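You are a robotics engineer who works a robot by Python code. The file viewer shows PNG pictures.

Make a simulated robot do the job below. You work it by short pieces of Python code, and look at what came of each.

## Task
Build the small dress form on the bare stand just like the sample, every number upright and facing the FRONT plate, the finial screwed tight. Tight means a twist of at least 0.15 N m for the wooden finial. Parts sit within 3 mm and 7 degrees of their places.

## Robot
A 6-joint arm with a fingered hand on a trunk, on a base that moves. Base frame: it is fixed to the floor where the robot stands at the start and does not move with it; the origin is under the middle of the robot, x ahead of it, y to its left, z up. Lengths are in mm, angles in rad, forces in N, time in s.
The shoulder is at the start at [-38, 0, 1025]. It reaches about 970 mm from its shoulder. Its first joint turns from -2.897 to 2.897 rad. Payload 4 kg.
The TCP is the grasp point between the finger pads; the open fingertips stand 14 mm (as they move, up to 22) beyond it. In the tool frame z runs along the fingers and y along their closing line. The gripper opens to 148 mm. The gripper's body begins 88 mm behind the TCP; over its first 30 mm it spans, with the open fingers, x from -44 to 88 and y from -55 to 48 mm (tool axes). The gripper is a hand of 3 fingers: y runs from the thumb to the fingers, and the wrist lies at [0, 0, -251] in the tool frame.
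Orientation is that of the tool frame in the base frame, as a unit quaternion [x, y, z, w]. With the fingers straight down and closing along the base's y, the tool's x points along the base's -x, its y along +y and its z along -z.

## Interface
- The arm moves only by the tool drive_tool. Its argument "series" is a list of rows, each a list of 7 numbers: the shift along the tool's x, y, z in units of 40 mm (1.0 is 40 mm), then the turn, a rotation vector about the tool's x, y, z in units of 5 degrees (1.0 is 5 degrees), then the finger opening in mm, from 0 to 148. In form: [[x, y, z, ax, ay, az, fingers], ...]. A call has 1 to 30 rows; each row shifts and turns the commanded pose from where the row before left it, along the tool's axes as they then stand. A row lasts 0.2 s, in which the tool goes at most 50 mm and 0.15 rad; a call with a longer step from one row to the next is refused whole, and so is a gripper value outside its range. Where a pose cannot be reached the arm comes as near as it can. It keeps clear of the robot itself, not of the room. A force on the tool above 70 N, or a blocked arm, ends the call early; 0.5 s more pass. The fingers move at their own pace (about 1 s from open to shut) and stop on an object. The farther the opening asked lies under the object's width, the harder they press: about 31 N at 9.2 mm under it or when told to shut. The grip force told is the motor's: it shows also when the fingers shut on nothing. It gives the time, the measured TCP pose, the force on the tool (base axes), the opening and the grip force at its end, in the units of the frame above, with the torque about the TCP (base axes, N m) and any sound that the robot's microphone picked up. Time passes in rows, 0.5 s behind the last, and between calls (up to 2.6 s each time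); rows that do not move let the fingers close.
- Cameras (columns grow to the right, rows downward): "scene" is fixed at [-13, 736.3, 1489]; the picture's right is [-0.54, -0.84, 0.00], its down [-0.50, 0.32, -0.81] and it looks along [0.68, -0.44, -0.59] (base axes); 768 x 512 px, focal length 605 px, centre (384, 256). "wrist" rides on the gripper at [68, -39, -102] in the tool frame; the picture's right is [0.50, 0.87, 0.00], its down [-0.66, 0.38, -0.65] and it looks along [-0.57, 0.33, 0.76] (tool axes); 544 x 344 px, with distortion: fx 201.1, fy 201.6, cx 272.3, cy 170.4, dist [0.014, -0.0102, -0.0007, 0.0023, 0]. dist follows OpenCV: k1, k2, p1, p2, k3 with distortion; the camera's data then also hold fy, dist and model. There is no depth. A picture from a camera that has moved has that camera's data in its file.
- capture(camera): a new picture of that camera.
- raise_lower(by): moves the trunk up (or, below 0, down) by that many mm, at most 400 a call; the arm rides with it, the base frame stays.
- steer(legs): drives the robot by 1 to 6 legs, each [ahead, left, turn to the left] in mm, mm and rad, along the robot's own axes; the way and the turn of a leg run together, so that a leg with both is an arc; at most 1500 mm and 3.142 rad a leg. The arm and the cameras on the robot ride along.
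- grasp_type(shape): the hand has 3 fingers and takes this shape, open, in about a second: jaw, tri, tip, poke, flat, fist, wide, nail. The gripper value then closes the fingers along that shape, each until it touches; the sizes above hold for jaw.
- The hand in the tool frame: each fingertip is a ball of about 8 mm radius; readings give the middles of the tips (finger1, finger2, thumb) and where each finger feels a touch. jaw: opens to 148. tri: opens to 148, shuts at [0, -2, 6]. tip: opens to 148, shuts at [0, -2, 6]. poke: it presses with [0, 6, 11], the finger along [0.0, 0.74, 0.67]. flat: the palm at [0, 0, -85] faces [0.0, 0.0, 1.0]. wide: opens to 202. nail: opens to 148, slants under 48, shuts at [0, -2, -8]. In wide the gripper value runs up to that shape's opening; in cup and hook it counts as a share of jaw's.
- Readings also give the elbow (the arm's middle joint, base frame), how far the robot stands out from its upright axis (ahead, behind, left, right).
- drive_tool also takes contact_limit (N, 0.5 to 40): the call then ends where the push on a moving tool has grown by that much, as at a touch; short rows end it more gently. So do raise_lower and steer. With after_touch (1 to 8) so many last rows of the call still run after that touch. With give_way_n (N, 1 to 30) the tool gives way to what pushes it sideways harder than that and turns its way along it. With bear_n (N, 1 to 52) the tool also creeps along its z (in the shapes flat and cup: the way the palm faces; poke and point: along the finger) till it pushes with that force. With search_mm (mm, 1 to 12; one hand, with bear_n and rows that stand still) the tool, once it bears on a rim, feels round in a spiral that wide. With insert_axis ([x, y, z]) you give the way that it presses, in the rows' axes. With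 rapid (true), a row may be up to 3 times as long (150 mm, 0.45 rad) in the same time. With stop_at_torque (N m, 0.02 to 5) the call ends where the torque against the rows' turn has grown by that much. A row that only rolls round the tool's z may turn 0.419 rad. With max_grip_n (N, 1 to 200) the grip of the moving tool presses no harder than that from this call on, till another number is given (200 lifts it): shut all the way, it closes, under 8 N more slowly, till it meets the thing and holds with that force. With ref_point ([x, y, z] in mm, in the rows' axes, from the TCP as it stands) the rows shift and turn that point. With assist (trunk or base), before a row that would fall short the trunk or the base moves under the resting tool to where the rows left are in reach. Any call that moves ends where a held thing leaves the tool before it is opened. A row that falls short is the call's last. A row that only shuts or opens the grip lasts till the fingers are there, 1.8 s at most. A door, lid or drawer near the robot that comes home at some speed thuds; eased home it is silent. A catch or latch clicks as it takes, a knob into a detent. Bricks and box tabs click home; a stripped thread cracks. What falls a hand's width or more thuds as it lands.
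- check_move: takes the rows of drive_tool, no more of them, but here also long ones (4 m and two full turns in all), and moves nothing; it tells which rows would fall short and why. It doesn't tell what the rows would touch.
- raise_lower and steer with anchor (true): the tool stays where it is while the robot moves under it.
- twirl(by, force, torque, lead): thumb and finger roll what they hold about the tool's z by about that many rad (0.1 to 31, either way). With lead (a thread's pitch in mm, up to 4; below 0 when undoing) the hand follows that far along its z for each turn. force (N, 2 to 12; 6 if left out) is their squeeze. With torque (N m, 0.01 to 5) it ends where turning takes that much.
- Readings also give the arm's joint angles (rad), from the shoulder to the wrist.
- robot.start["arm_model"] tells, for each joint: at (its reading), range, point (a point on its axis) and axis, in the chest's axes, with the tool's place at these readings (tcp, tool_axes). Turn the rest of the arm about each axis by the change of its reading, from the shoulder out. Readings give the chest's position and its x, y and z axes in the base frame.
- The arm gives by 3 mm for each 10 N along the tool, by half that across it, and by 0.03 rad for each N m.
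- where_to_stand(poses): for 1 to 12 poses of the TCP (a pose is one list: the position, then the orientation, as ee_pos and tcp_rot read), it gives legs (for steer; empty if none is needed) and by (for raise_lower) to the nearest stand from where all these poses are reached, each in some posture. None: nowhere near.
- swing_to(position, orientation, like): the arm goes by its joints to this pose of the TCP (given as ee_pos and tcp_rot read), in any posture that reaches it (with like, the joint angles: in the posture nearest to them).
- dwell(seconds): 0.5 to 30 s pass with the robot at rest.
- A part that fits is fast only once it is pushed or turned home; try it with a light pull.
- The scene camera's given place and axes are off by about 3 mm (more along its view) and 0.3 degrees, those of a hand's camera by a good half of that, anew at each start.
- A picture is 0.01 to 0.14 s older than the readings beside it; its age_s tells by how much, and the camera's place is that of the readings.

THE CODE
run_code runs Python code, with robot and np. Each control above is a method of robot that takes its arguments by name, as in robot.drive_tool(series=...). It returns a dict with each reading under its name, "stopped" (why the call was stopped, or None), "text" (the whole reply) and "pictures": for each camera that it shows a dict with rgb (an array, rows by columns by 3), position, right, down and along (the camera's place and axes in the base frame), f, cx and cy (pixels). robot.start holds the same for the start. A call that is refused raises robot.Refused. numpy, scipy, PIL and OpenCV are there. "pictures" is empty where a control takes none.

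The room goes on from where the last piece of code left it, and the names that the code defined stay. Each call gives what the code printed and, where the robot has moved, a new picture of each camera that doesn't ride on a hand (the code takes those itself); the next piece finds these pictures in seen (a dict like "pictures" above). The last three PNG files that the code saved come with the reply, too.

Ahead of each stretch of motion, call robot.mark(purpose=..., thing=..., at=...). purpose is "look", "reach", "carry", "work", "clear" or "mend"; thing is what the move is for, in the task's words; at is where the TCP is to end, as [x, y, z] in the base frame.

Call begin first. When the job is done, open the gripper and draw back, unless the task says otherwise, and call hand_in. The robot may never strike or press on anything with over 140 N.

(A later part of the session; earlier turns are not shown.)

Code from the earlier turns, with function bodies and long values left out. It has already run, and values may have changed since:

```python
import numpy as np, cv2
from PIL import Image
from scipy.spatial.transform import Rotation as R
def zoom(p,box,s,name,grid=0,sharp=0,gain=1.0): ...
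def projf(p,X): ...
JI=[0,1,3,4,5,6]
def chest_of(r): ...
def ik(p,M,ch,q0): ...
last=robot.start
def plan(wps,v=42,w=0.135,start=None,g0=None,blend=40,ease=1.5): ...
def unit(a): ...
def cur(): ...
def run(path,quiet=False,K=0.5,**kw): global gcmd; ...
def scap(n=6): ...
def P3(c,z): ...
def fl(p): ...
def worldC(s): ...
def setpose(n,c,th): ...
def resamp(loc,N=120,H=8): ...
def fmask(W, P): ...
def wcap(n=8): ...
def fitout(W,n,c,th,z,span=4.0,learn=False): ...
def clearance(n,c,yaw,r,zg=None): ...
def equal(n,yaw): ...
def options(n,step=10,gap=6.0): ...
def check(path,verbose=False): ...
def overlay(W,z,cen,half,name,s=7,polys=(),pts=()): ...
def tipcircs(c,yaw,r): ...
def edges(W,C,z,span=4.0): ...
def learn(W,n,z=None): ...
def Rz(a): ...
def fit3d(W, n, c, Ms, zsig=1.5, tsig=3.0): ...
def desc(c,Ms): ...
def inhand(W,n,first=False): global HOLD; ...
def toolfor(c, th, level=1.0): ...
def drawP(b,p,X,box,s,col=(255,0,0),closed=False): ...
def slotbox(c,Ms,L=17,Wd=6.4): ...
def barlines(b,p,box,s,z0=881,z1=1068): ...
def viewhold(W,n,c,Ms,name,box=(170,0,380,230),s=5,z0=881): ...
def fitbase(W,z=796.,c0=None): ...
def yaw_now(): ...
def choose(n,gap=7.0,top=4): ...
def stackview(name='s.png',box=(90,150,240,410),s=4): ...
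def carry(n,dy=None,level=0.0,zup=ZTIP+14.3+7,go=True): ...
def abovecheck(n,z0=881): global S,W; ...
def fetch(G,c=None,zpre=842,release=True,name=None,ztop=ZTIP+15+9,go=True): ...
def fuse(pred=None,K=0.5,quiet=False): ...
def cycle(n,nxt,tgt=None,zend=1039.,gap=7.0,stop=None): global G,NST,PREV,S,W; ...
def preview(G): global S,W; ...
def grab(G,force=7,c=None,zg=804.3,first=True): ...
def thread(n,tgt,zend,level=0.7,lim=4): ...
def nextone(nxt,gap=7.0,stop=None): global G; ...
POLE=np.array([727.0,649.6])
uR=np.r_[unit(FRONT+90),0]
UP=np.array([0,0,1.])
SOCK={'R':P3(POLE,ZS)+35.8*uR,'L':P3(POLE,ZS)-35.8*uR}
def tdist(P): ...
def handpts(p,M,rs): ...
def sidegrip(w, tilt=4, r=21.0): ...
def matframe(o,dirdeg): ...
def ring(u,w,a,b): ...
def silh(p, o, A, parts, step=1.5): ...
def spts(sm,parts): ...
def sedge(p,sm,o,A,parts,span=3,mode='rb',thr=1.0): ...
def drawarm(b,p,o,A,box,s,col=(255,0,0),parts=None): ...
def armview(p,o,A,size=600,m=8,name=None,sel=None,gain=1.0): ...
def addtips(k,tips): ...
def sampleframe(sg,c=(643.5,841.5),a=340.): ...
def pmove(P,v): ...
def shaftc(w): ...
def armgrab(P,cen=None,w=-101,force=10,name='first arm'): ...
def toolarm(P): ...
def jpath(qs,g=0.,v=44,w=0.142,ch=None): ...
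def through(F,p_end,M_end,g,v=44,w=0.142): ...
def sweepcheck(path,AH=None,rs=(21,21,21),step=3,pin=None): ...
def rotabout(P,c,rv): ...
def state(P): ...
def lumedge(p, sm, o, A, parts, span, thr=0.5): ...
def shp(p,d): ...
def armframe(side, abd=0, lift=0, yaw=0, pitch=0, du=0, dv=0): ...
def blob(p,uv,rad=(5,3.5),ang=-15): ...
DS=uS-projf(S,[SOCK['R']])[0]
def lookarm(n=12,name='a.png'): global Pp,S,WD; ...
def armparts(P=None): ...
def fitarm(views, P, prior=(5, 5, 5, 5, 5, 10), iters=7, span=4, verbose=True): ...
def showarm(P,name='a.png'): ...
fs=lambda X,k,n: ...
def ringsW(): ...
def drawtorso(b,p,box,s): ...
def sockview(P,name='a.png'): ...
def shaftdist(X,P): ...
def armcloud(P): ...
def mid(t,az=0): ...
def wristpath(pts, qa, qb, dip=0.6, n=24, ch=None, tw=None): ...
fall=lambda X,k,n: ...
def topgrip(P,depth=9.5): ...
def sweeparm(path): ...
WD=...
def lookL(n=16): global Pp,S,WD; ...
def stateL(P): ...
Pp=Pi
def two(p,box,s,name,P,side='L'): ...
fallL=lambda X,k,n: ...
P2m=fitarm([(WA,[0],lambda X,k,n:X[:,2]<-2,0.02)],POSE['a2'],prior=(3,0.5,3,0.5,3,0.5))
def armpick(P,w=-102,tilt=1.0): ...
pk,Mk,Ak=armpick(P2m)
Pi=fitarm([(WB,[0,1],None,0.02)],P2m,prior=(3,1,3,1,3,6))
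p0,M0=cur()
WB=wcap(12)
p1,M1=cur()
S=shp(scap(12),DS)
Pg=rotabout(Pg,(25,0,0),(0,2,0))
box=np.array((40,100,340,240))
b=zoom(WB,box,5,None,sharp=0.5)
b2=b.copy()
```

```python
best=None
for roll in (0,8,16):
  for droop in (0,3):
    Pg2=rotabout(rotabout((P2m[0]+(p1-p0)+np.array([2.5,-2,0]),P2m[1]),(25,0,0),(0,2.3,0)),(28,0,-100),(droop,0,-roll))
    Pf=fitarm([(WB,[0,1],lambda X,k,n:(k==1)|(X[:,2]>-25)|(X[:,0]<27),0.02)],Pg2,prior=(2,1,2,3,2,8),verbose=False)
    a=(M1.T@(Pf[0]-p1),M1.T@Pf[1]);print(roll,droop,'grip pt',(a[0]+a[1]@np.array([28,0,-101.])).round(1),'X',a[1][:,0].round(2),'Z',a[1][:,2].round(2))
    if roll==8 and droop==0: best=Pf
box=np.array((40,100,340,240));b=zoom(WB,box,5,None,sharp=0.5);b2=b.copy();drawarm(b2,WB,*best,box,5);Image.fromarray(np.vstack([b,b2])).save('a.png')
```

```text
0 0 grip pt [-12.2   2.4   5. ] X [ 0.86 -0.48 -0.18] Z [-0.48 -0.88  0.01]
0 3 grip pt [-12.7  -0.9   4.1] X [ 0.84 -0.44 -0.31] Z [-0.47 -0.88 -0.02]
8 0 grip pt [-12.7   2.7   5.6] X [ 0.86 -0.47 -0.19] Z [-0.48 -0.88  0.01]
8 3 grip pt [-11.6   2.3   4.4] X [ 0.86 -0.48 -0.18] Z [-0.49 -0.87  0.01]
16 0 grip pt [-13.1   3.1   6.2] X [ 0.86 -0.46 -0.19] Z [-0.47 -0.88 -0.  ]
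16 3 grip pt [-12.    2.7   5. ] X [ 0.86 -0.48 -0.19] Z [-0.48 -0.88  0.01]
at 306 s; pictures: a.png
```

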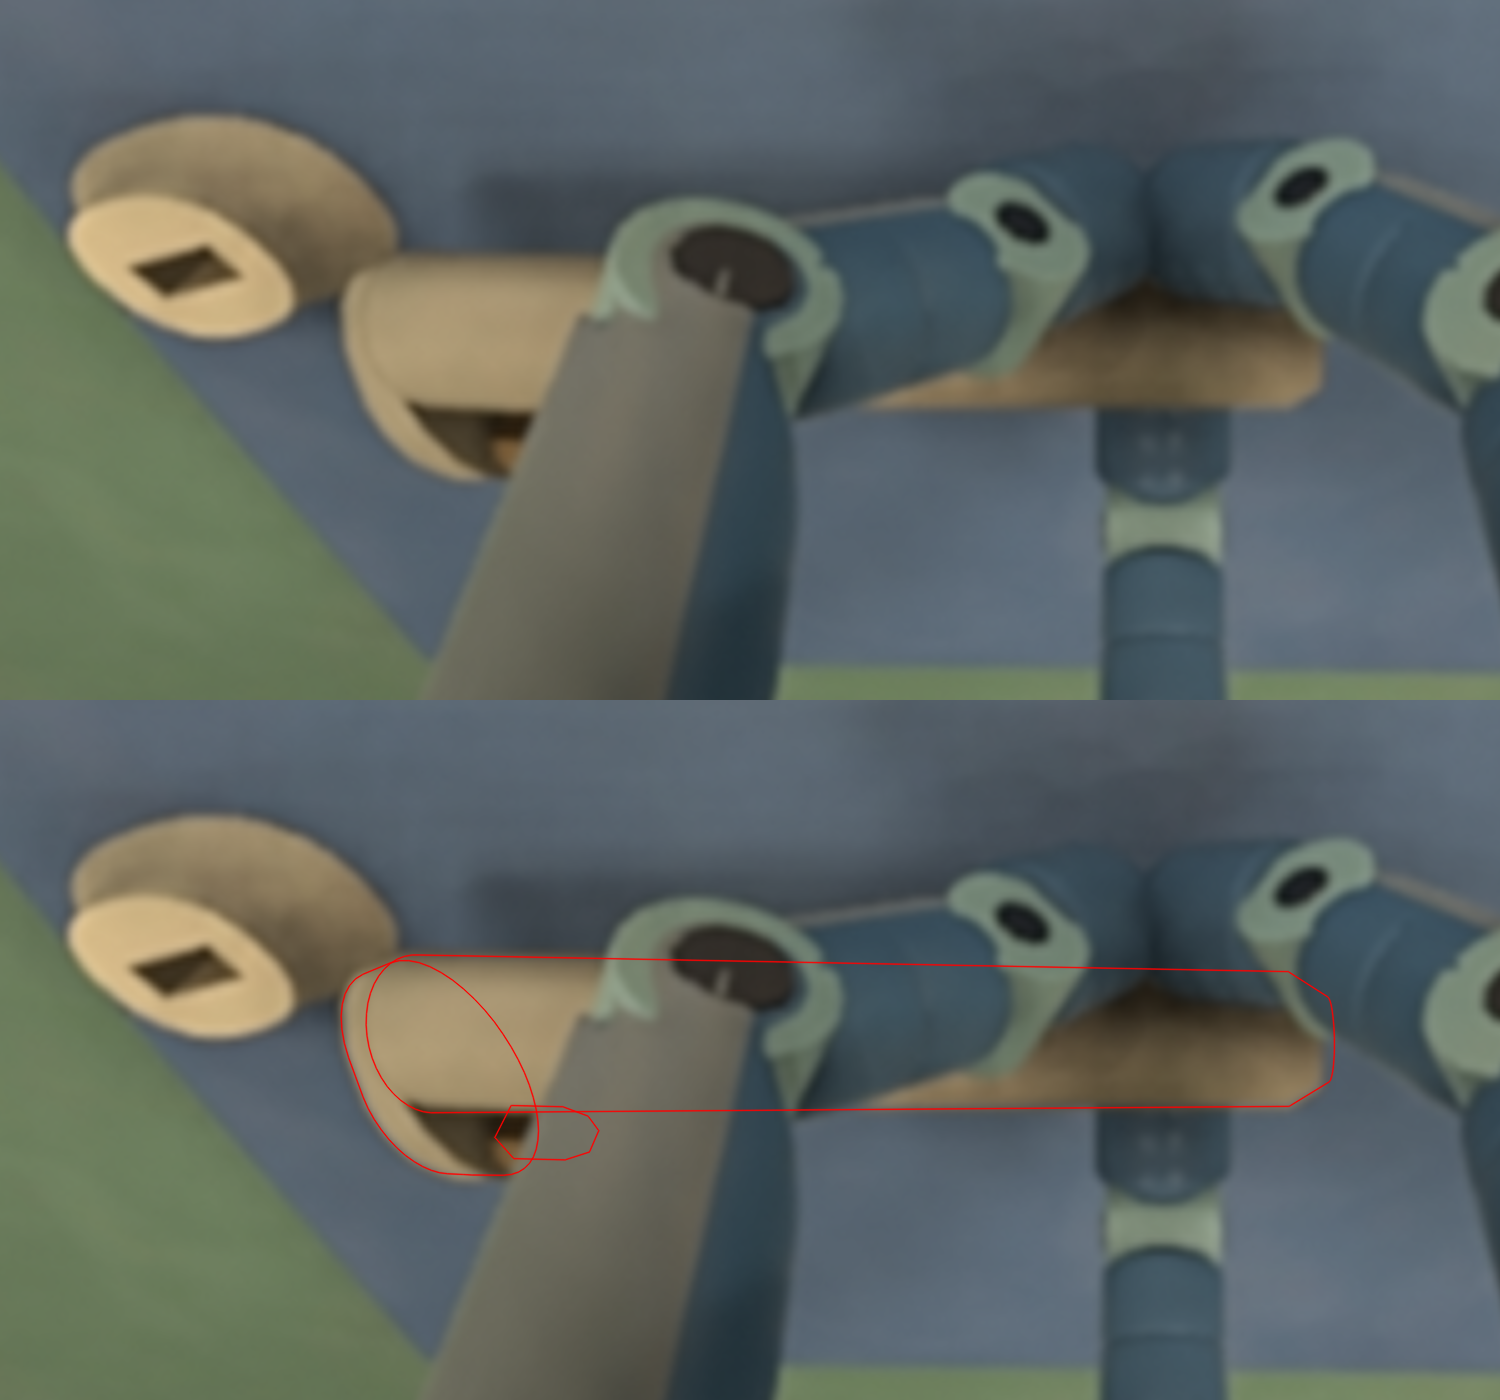

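```python
p1,M1=cur();ch=chest_of(last);q0=np.array(last['joint angles'])
Ain=M1.T@best[1];cin=np.array([-8.6,1.4,4.0]);AH=(cin-Ain@np.array([28,0,-101.]),Ain)
Pst=armframe('R',abd=2,lift=10,du=22,dv=-32);ps,Ms=toolarm(Pst);print(ps,Ms[:,2])
qs,e=ik(ps,Ms,ch,np.array([-0.78,0.53,0,2.25,-2.7,1.4,0.37]));print(qs,e)
for dip in (0,0.2,0.35):
    F,Q=wristpath([p1,(742,225,885),(728,330,965),(705,460,995),ps],q0,qs,dip)
    rot=sum(R.from_matrix(F[i+1][1]@F[i][1].T).magnitude() for i in range(len(F)-1));print(dip,np.degrees(rot),Q[:,3].max(),Q[:,1].min())
F,Q=wristpath([p1,(742,225,885),(728,330,965),(705,460,995),ps],q0,qs,0.1)
path=through(F,ps,Ms,0.,v=36,w=0.12);ok=check(path);sweepcheck(path,AH=AH,rs=(10,21,10),step=2)
print([ (M@AH[1][:,2]).round(2).tolist() for p,M,g in path[::3]])
```

```text
[699.51 549.65 984.02] [ 0.97  0.25 -0.  ]
[-0.73  0.4   0.    2.52 -2.68  1.55  0.32] 2.93895826823785e-13
0 153.90551236574692 2.51585060951073 0.224618829635716
0.2 144.46147266751026 2.51585060951073 0.11914354584658769
0.35 139.84340451346958 2.516648133235053 0.05183963479326106
rows 24 ik err 0.0 q end [-0.73  0.4   0.    2.52 -2.68  1.55  0.32] max dq 0.14
[745. 195. 833.] fingers: low 826 form 365 | camera 390 | body 346 | arm low 818 form 392 [ 0.17  0.42  1.78 -0.01  0.73 -1.27]
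[744. 204. 854.] fingers: low 846 form 346 | camera 376 | body 299 | arm low 836 form 380 [ 0.06  0.39  1.79 -0.28  0.78 -1.1 ]
[743. 220. 878.] fingers: low 869 form 322 | camera 355 | body 242 | arm low 857 form 362 [-0.06  0.34  1.83 -0.55  0.84 -0.94]
[740. 243. 905.] fingers: low 896 form 298 | camera 327 | body 188 | arm low 883 form 339 [-0.19  0.29  1.9  -0.81  0.89 -0.79]
[735. 279. 935.] fingers: low 926 form 247 | camera 296 | body 147 | arm low 911 form 306 [-0.34  0.23  1.99 -1.03  0.95 -0.66]
[730. 317. 959.] fingers: low 948 form 200 | camera 270 | body 132 | arm low 933 form 272 [-0.48  0.19  2.09 -1.24  1.01 -0.53]
[724. 355. 974.] fingers: low 961 form 164 | camera 250 | body 133 | arm low 947 form 239 [-0.61  0.17  2.19 -1.45  1.08 -0.41]
[716. 396. 985.] fingers: low 970 form 138 | camera 233 | body 131 | arm low 958 form 189 [-0.71  0.17  2.29 -1.66  1.15 -0.29]
[708. 438. 993.] fingers: low 976 form 109 | camera 218 | body 128 | arm low 966 form 127 [-0.79  0.19  2.37 -1.87  1.22 -0.16]
[704. 477. 995.] fingers: low 972 form 83 | camera 203 | body 126 | arm low 968 form 75 [-0.82  0.24  2.45 -2.11  1.32 -0.02]
[701. 515. 993.] fingers: low 964 form 59 | camera 185 | body 123 | arm low 967 form 42 [-0.8   0.31  2.5  -2.39  1.43  0.14]
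[700. 545. 986.] fingers: low 952 form 39 | camera 168 | body 118 | arm low 961 form 28 [-0.75  0.39  2.52 -2.64  1.53  0.29]
[700. 550. 984.] fingers: low 950 form 36 | camera 165 | body 118 | arm low 960 form 27 [-0.73  0.4   2.52 -2.68  1.55  0.32]
[[0.03, -1.0, 0.03], [0.23, -0.93, 0.29], [0.41, -0.75, 0.52], [0.51, -0.51, 0.7], [0.51, -0.24, 0.83], [0.41, -0.0, 0.91], [0.22, 0.13, 0.97], [0.04, 0.09, 1.0]]
at 306 s; pictures: none, as the robot has not moved
```

```python
Pst=armframe('R',abd=2,lift=10,du=27,dv=-14);ps,Ms=toolarm(Pst);print(ps,Ms[:,2])
qs,e=ik(ps,Ms,ch,np.array([-0.78,0.53,0,2.25,-2.7,1.4,0.37]));print(qs,e)
F,Q=wristpath([p1,(742,225,885),(733,330,965),(720,455,995),ps],q0,qs,0.25)
path=through(F,ps,Ms,0.,v=36,w=0.12);ok=check(path);sweepcheck(path[-7:],AH=AH,rs=(10,21,10),step=3)
if ok:
    r=run(path,K=0.7)
    lookarm(20)
    u=projf(S,armcloud(Pp));box=np.r_[u.min(0)-18,u.max(0)+18].astype(int);b=zoom(S,box,7,None,sharp=0.5);b2=b.copy();drawarm(b2,S,*Pp,box,7);Image.fromarray(np.hstack([b,b2])).save('a.png')
    Image.fromarray(zoom(WD,(0,0,544,344),2.6,None,sharp=0.5)).save('c.png')
```

```text
[717.82 545.92 984.02] [ 0.97  0.25 -0.  ]
[-0.69  0.4   0.    2.48 -2.73  1.52  0.31] 2.868591771560032e-13
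rows 23 ik err 0.0 q end [-0.69  0.4   0.    2.48 -2.73  1.52  0.31] max dq 0.15
[720. 453. 995.] fingers: low 976 form 96 | camera 209 | body 123 | arm low 968 form 115 [-0.75  0.16  2.4  -2.02  1.13 -0.1 ]
[718. 510. 993.] fingers: low 965 form 57 | camera 181 | body 113 | arm low 967 form 46 [-0.75  0.29  2.47 -2.43  1.35  0.14]
[718. 546. 984.] fingers: low 950 form 30 | camera 160 | body 106 | arm low 960 form 20 [-0.69  0.4   2.48 -2.73  1.52  0.31]
time_s=311.1; stopped=None; ee_pos=[717.3, 546.0, 984.2]; ft_force=[0.2, 0.5, -0.7]; wrist_torque=[-0.03, -0.01, 0.05]; gripper_width=13.6; grasp_force=10.4; fingertips=[[6.9, 0.6, 4.0], [-19.5, 11.2, 5.1], [0.0, -10.4, 4.9]]; joint angles=[-0.691, 0.408, 0.0, 2.48, -2.726, 1.52, 0.314]
    {'touch': [[2.2, -0.4, 2.6], [-14.7, 7.9, 4.2], None], "joints allow a turn about the tool's z of": [2.618, -3.316]}
   off plan [-0.34  0.4   0.74] [ 0.01  0.12 -0.03]
by the hand: peg tip vs R socket (out,back,up) [ 26.72 -14.07  10.52]  yaw -0.0 abd 2.0 pitch -0.1
at 311 s; pictures: scene, b.png, a.png, c.png
```

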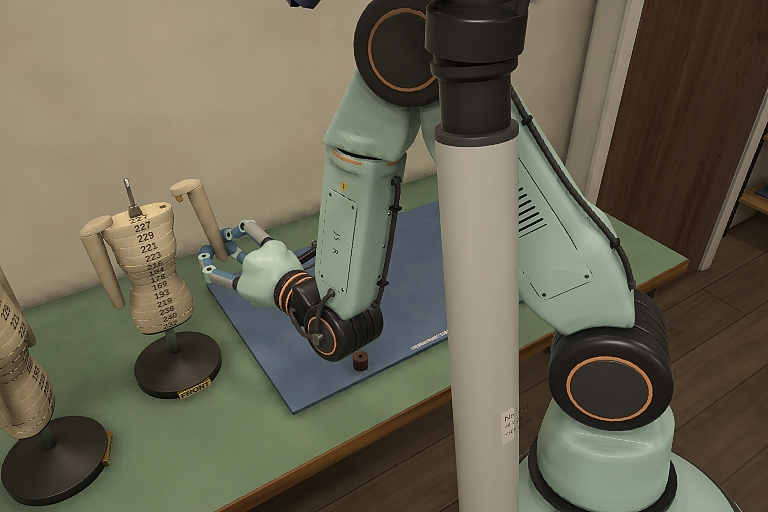

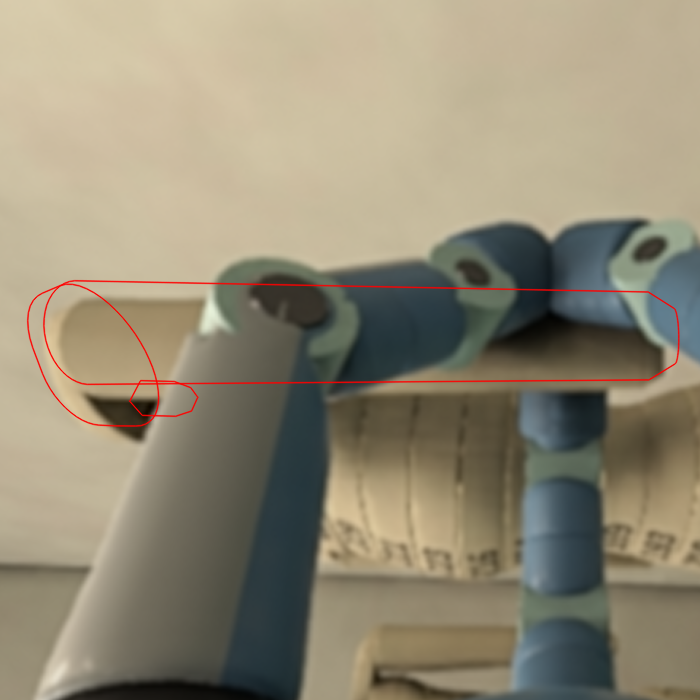

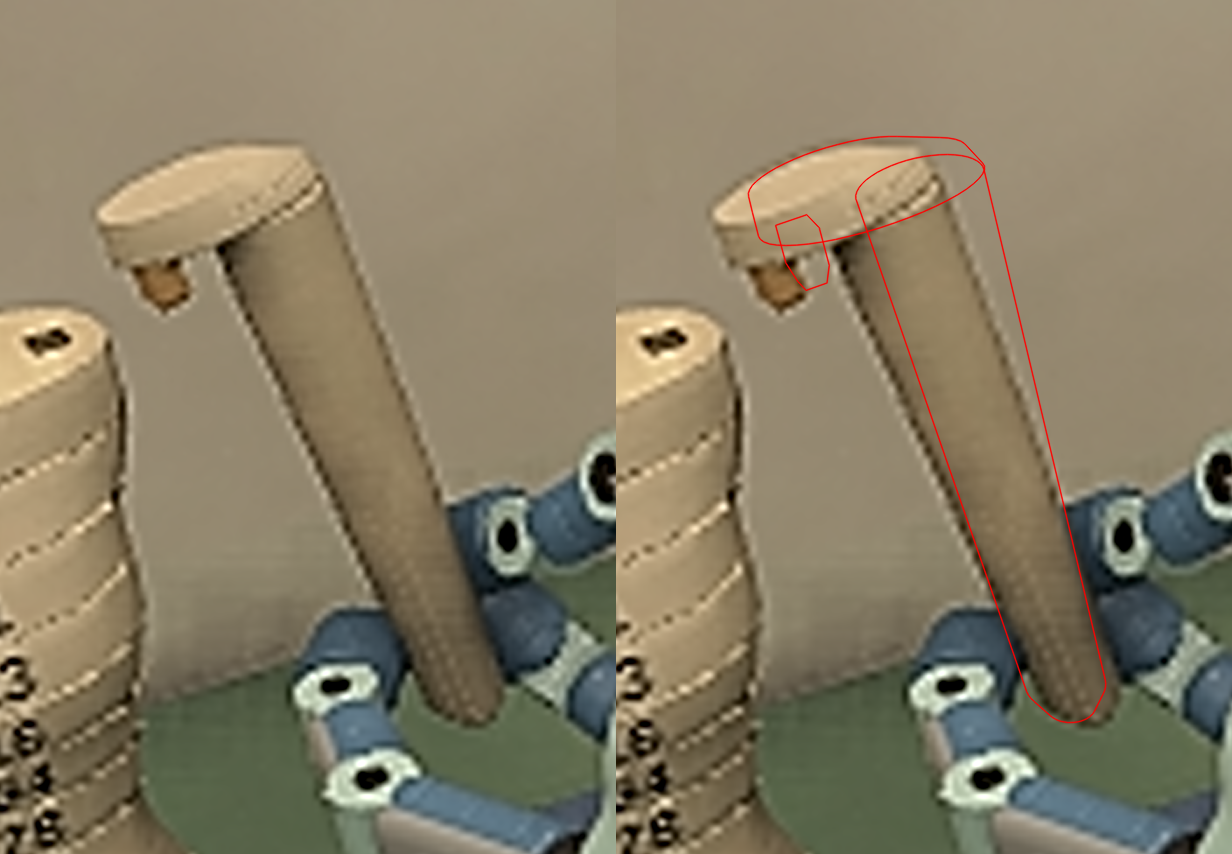

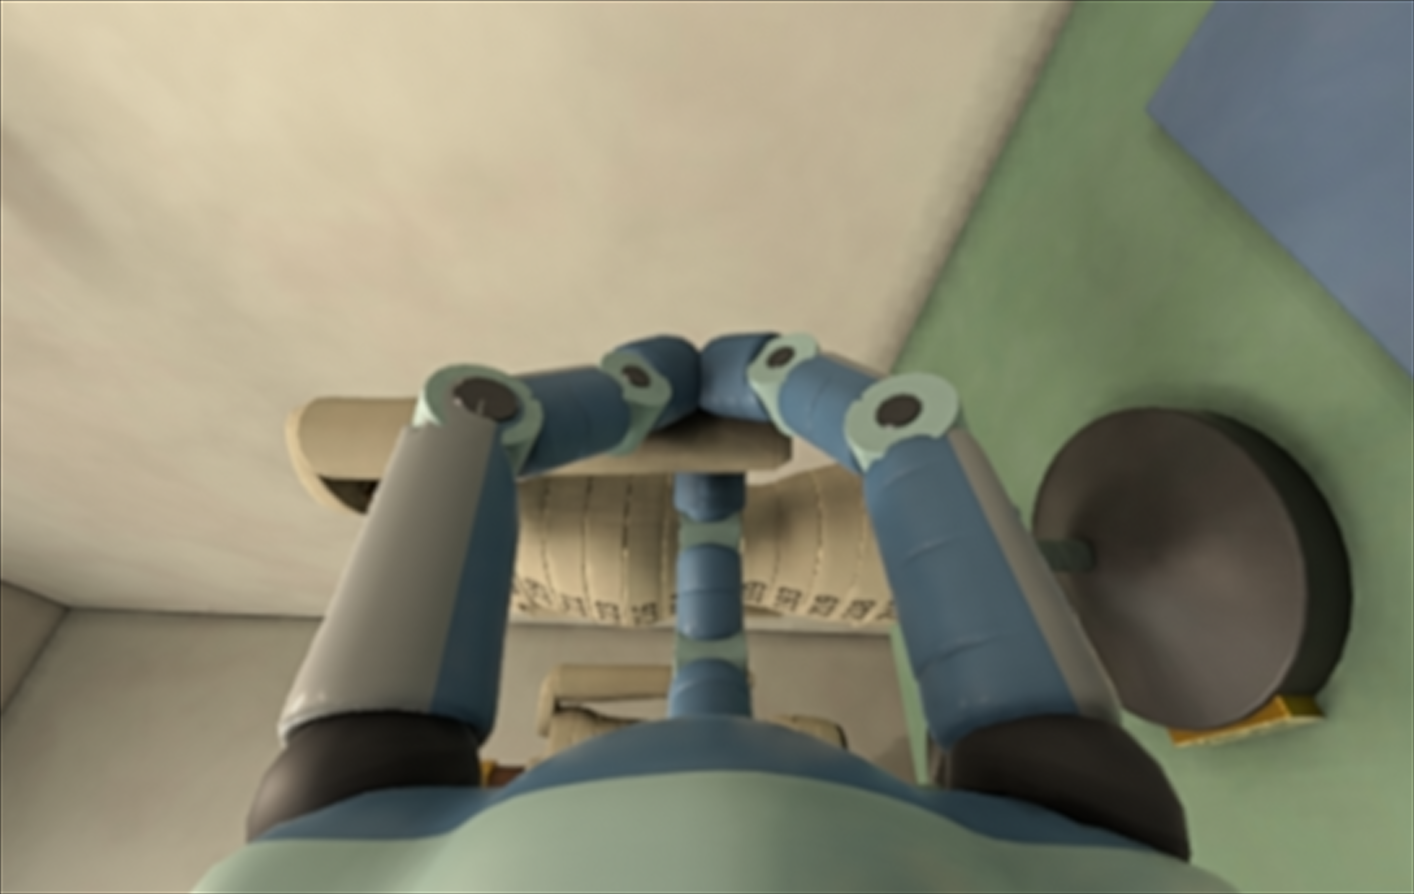

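```python
Pg=rotabout(Pp,(28,0,-101),(0,-5,0))
fw=lambda X,k,n:(k==1)|(X[:,2]>-25)|(X[:,0]<27)
fs2=lambda X,k,n:(X[:,2]>-80)|(X[:,2]<-112)
Pi=fitarm([(WD,[0,1],fw,0.02),(S,[0,1,2],fs2,0.4)],Pg,prior=(3,3,3,3,3,6));print(state(Pi))
p1,M1=cur();a=(M1.T@(Pi[0]-p1),M1.T@Pi[1]);print('grip pt',(a[0]+a[1]@np.array([28,0,-101.])).round(1),'X',a[1][:,0].round(2),'Z',a[1][:,2].round(2))
u=projf(S,armcloud(Pi));box=np.r_[u.min(0)-12,u.max(0)+12].astype(int);b=zoom(S,box,8,None,sharp=0.5);drawarm(b,S,*Pi,box,8)
w=armview(WD,*Pi,b.shape[0]);Image.fromarray(np.hstack([b,w])).save('a.png')
Wside=WD;Sside=S
box=np.array((195,235,335,305));zoom(WD,box,10,'b.png',sharp=0.5);
```

```text
fit [ 0.3  -0.52 -0.42 -2.68  0.65  0.39  0.    0.    0.25 -0.08] [172, 188]
peg tip vs R socket (out,back,up) [ 20.05 -12.53   7.39]  yaw 0.1 abd 6.3 pitch -2.8
grip pt [-8.9  2.   1.6] X [ 0.82 -0.54 -0.18] Z [-0.54 -0.84  0.07]
at 311 s; pictures: a.png, b.png
```

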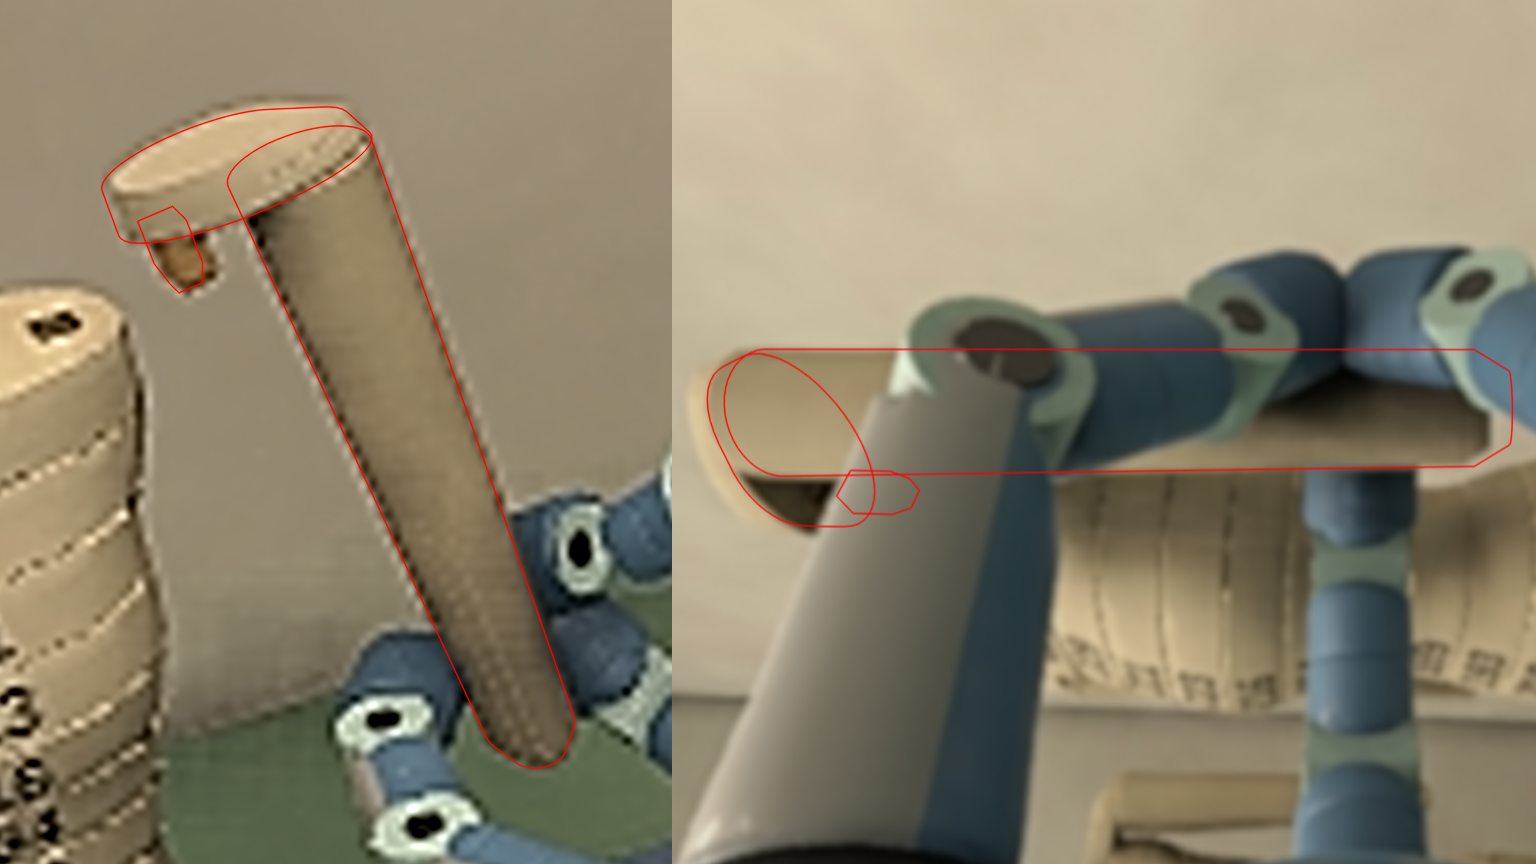

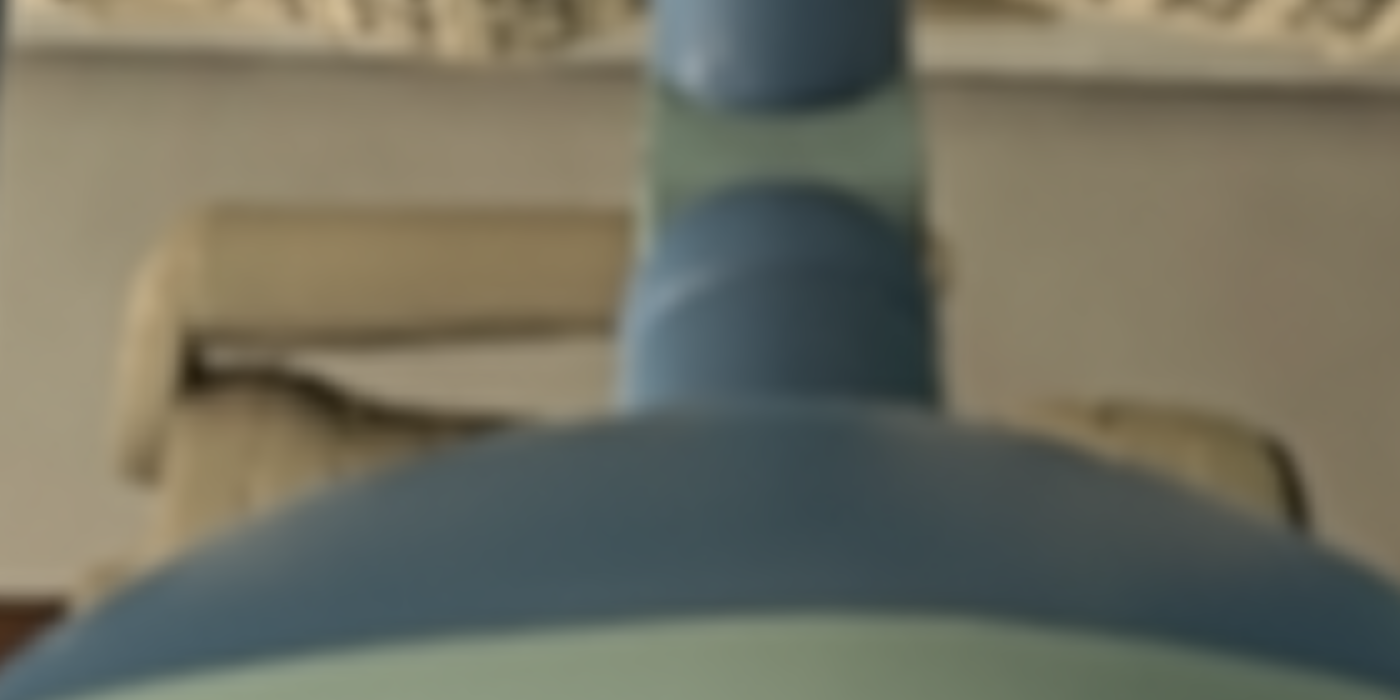

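```python
Pg=rotabout((Pi[0]+Pi[1][:,2]*3,Pi[1]),(28,0,-101),(1.5,0,0))
for it in range(2):
    Pg=fitarm([(WD,[0,1],fw,0.02),(S,[0,1,2],fs2,0.4)],Pg,prior=(3,3,3,3,3,6),span=3);print(state(Pg))
Pi=Pg
a=(M1.T@(Pi[0]-p1),M1.T@Pi[1]);print('grip pt',(a[0]+a[1]@np.array([28,0,-101.])).round(1),'X',a[1][:,0].round(2),'Z',a[1][:,2].round(2))
u=projf(S,armcloud(Pi));box=np.r_[u.min(0)-12,u.max(0)+12].astype(int);b=zoom(S,box,8,None,sharp=0.5);drawarm(b,S,*Pi,box,8)
w=armview(WD,*Pi,b.shape[0]);Image.fromarray(np.hstack([b,w])).save('a.png')
Ps=sampleframe(1);Wn=dict(WD);Wn.pop('tips')
Psf=fitarm([(Wn,[0,1],lambda X,k,n:(X[:,2]>-68),0.02)],Ps,prior=(5,1,3,1,5,1),span=3)
print('sample arm: shift',Ps[1].T@(Psf[0]-Ps[0]),'yaw,-abd,pitch',R.from_matrix(Ps[1].T@Psf[1]).as_euler('zyx',degrees=True))
box=np.array((195,235,335,305));b=zoom(WD,box,10,None,sharp=0.5);drawarm(b,WD,*Psf,box,10);Image.fromarray(b).save('b.png')
```

```text
fit [ 0.91 -0.12 -0.64 -1.38  0.2   3.95 -0.   -0.   -0.31  0.93] [176, 187]
peg tip vs R socket (out,back,up) [ 20.88 -15.4   10.04]  yaw 4.0 abd 6.2 pitch -2.7
 fit [ 0.   -0.01  0.   -0.02 -0.01  0.11 -0.   -0.   -0.32  0.91] [176, 187]
peg tip vs R socket (out,back,up) [ 20.88 -15.44  10.04]  yaw 4.1 abd 6.2 pitch -2.7
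grip pt [-9.7 -0.3  0.8] X [ 0.84 -0.54 -0.11] Z [-0.53 -0.84  0.06]
 fit [ 1.67 -0.1   0.73  0.25 -0.52  0.08 -0.   -0.  ] [122]
sample arm: shift [ 1.13 -0.4   0.5 ] yaw,-abd,pitch [ 0.08 -0.52  0.25]
at 311 s; pictures: a.png, b.png
```

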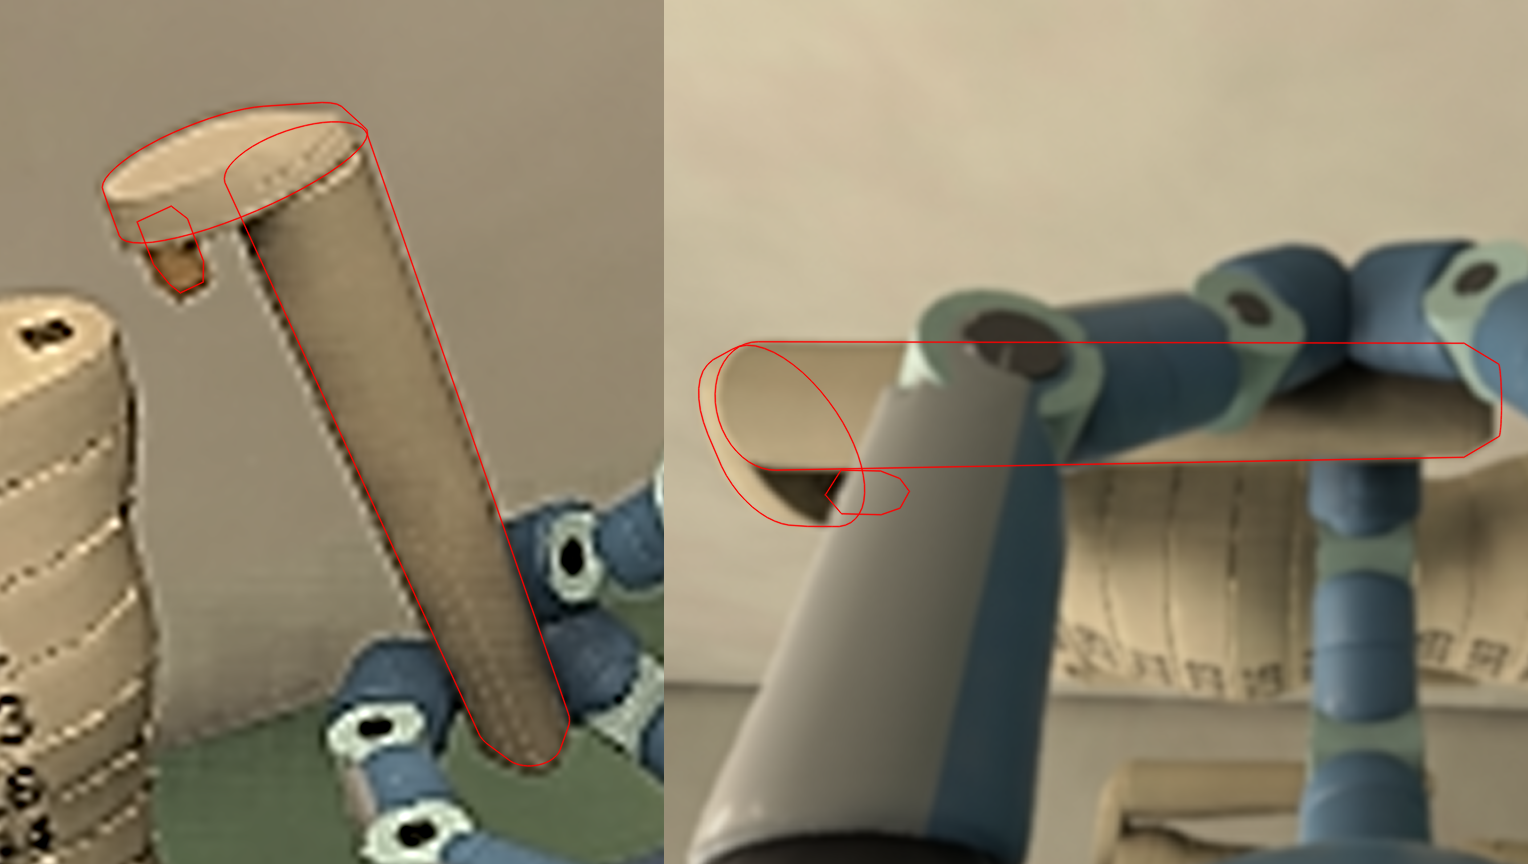

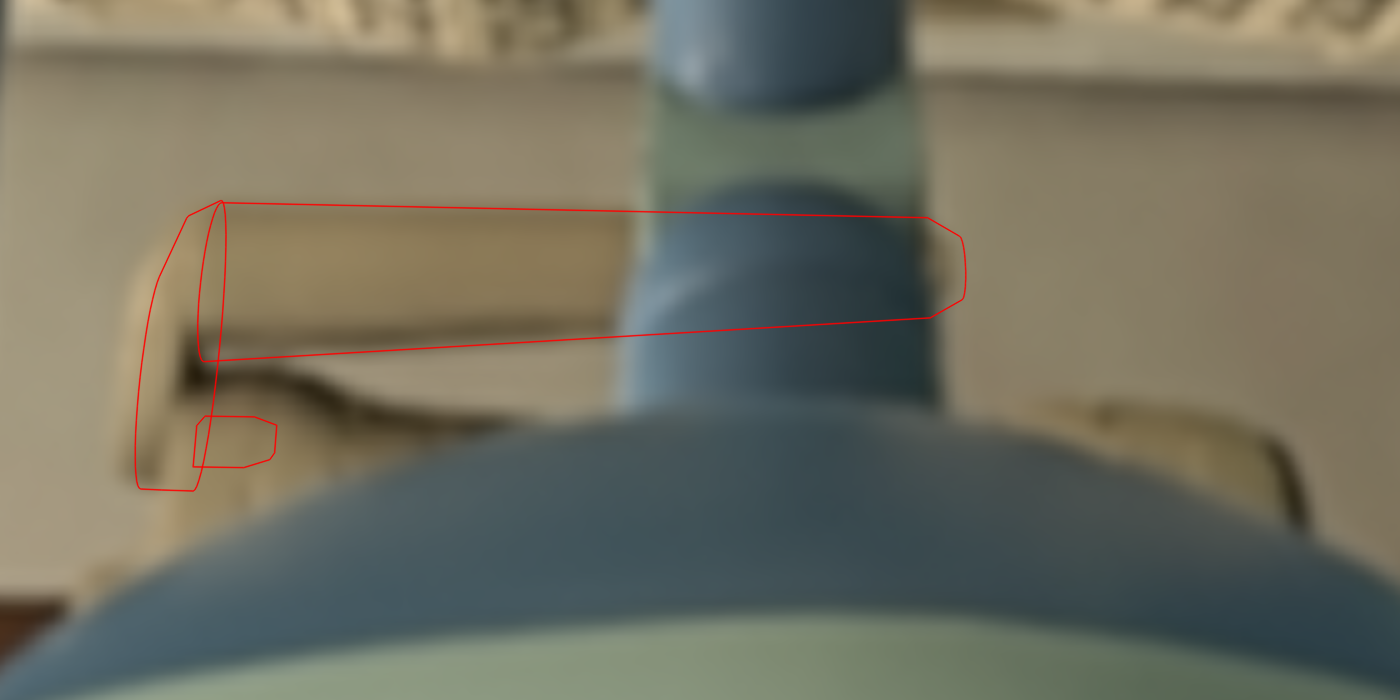

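```python
AH=(M1.T@(Pi[0]-p1),M1.T@Pi[1])
rs_now=(7,22,10.4)
for yaw in (1,3):
  for abd in (3,4.5,6):
    out=[]
    for lift,rs in ((3,rs_now),(-5,rs_now),(-11.5,rs_now),(-11.5,(24,24,24))):
        p,M=toolarm(armframe('R',lift=lift,abd=abd,yaw=yaw));out.append(tdist(handpts(p,M,rs)).min()-9.3)
    q,e=ik(p,M,ch,np.array(last['joint angles']));print(yaw,abd,'az %.1f'%np.degrees(np.arctan2(M[1,2],M[0,2])),np.round(out,1),q[JI].round(2))
p,M=toolarm(armframe('R',lift=-5,abd=4.5,yaw=2));H=handpts(p,M,rs_now);d=tdist(H);print(d[21:42].round(0),(H[21:42]-P3(POLE,0)).round(0)[d[21:42].argmin()])
```

```text
1 3 az 11.4 [-0.6  0.8  0.8 -0.8] [-0.74  0.56  2.35 -2.63  1.61  0.35]
1 4.5 az 11.5 [1.6 3.1 3.1 1.4] [-0.74  0.55  2.35 -2.63  1.6   0.33]
1 6 az 11.6 [3.9 5.3 5.4 3.7] [-0.73  0.54  2.36 -2.64  1.6   0.3 ]
3 3 az 13.4 [-0.2  1.2  1.1 -0.4] [-0.72  0.55  2.36 -2.69  1.6   0.36]
3 4.5 az 13.5 [2.  3.5 3.5 1.8] [-0.71  0.54  2.36 -2.69  1.6   0.34]
3 6 az 13.5 [4.3 5.7 5.8 4.1] [-0.71  0.54  2.37 -2.7   1.59  0.31]
[24. 22. 20. 18. 16. 14. 13. 13. 14. 16. 19. 22. 26. 31. 31. 39. 47. 55. 63. 71. 79.] [ -9. -43. 966.]
at 311 s; pictures: none, as the robot has not moved
```

```python
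Pa=armframe('R',abd=4.5,yaw=2,lift=8,du=4,dv=-2);Pb=armframe('R',abd=4.5,yaw=2,lift=4.5,du=0,dv=0)
path=plan([(*toolarm(Pa),0.,5),(*toolarm(Pb),0.)],v=8,w=0.03,ease=1.0);ok=check(path)
r=run(path,K=0.3,contact_limit=3)
lookarm(24);sockview(Pp)
Pi=fitarm([(WD,[0,1],fw,0.02),(S,[0,1,2],fs,0.4)],Pp,prior=(3,3,3,3,3,4),span=3);print(state(Pi))
Pj=fitarm([(S,[0,1,2],fs,0.02)],Pi,prior=(3,0.5,3,2,2,2),span=3);print(state(Pj))
armview(WD,*Pi,700,name='b.png');sockview(Pj)
```

```text
rows 5 ik err 0.0 q end [-0.73  0.5   0.    2.37 -2.66  1.57  0.31] max dq 0.03
time_s=312.9; stopped=None; ee_pos=[734.7, 570.6, 975.8]; ft_force=[-0.6, -0.1, -0.8]; wrist_torque=[-0.03, 0.07, 0.02]; gripper_width=13.6; grasp_force=10.3; fingertips=[[6.9, 0.6, 4.0], [-19.5, 11.2, 5.1], [0.0, -10.4, 4.9]]; joint angles=[-0.735, 0.508, 0.0, 2.363, -2.653, 1.569, 0.307]
    {'touch': [[2.3, 0.3, 3.2], [-14.2, 8.4, 4.8], None], "joints allow a turn about the tool's z of": [2.618, -3.316]}
   off plan [ 0.48  0.42 -1.28] [-0.49  0.11 -0.07]
by the hand: peg tip vs R socket (out,back,up) [-0.35  0.24  4.01]  yaw 2.0 abd 4.6 pitch -0.0
 fit [ 0.15 -0.14  0.12  0.08 -0.04 -0.72 -0.   -0.   -0.58  0.92] [177, 107]
peg tip vs R socket (out,back,up) [-0.24  0.35  4.12]  yaw 1.3 abd 4.7 pitch 0.0
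 fit [-1.02  0.01 -0.81  0.42 -0.68  0.31 -0.    0.  ] [105]
peg tip vs R socket (out,back,up) [-1.71 -0.16  2.89]  yaw 1.6 abd 5.3 pitch 0.5
at 313 s; pictures: scene, b.png, a.png
```

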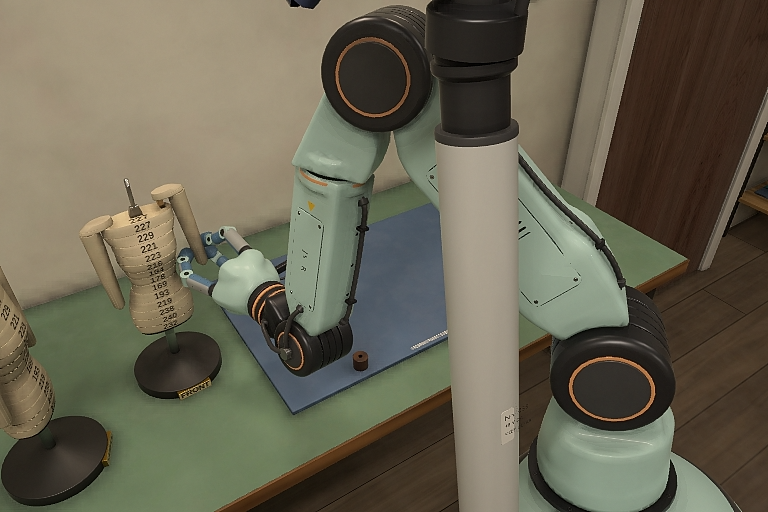

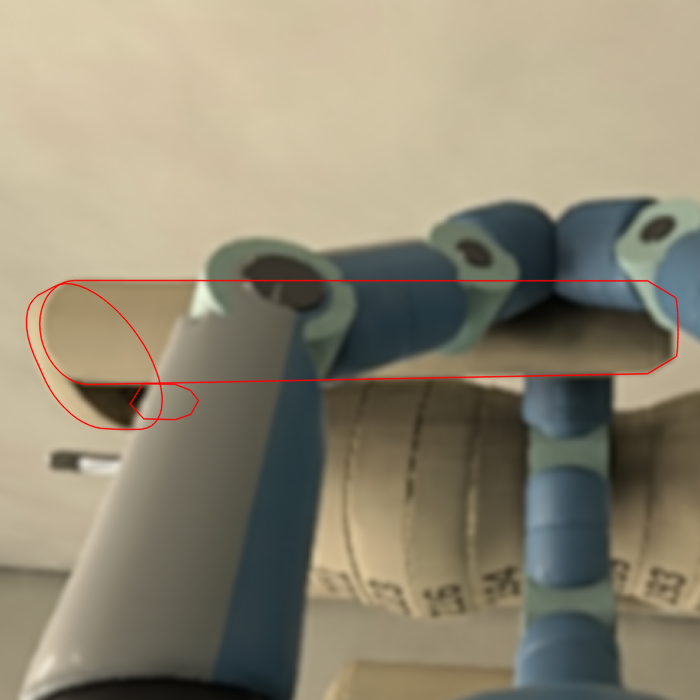

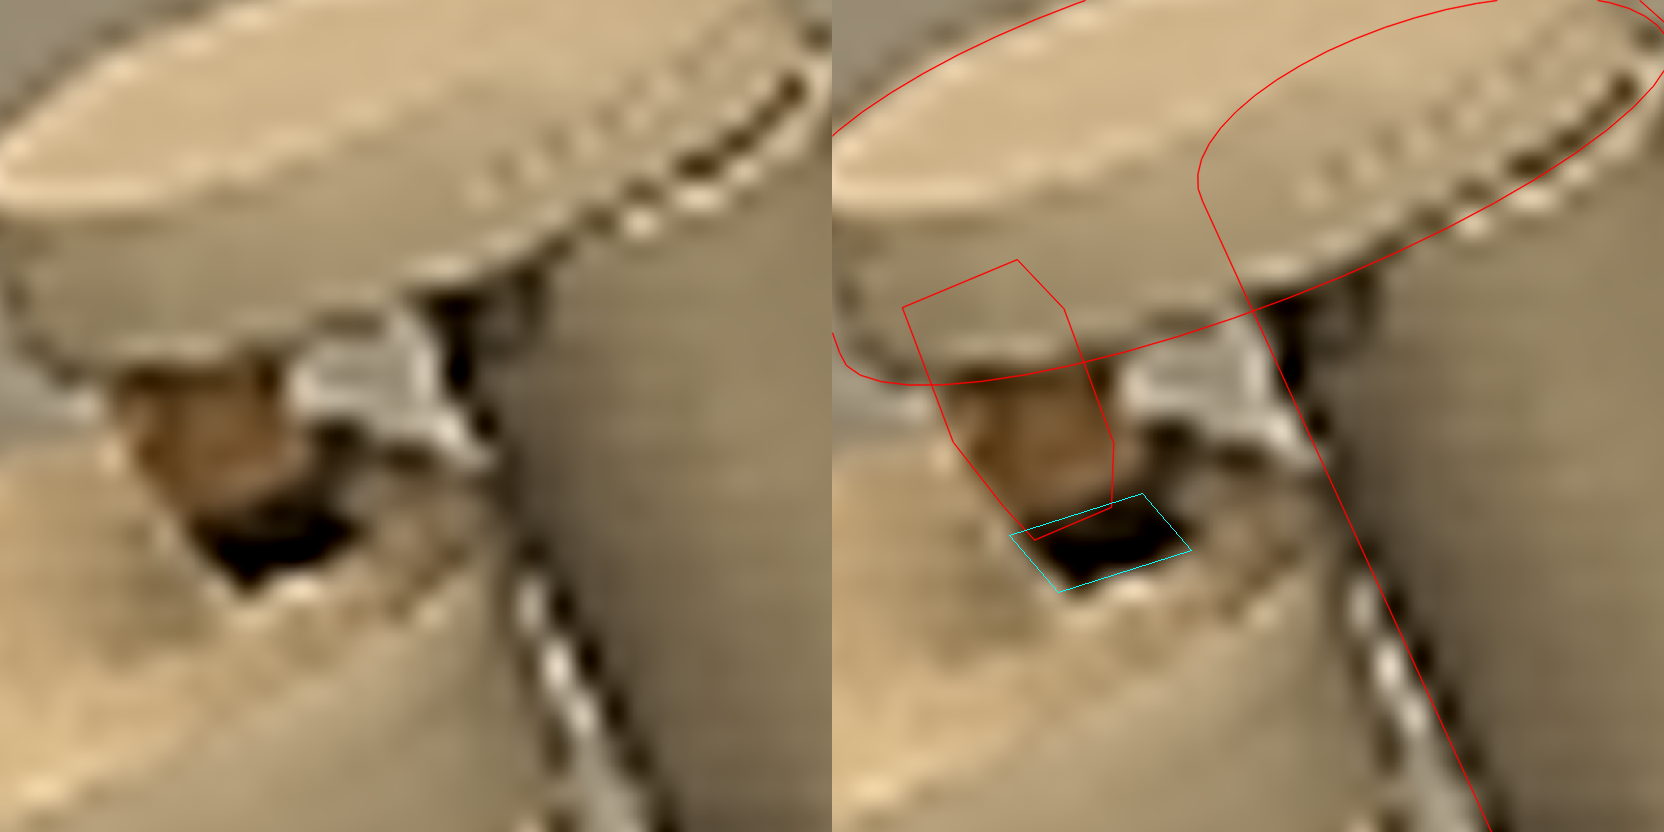

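```python
zs=np.array([1100,1105,1110,1115.]);u=projf(WD,np.array([P3(POLE,z) for z in zs]));print(u,projf(WD,np.array([P3(POLE,1119)])))
c=u.mean(0).astype(int);box=np.array((c[0]-30,c[1]-35,c[0]+25,c[1]+12));b=zoom(WD,box,16,None,sharp=0.5);b2=b.copy();drawarm(b2,WD,*Pi,box,16)
for z in (1095,1105,1119):
    rr=projf(WD,np.array([P3(POLE+2.5*unit(a),z) for a in range(0,360,20)]));cv2.polylines(b2,[((rr-box[:2]+0.5)*16-0.5).astype(np.int32)],True,(0,255,255),1)
Image.fromarray(np.hstack([b,b2])).save('a.png')
print(WD['position'])
```

```text
[[139.94 209.27]
 [134.72 208.89]
 [129.5  208.52]
 [124.29 208.14]] [[120.13 207.84]]
[650.39 471.8  975.14]
at 313 s; pictures: a.png
```

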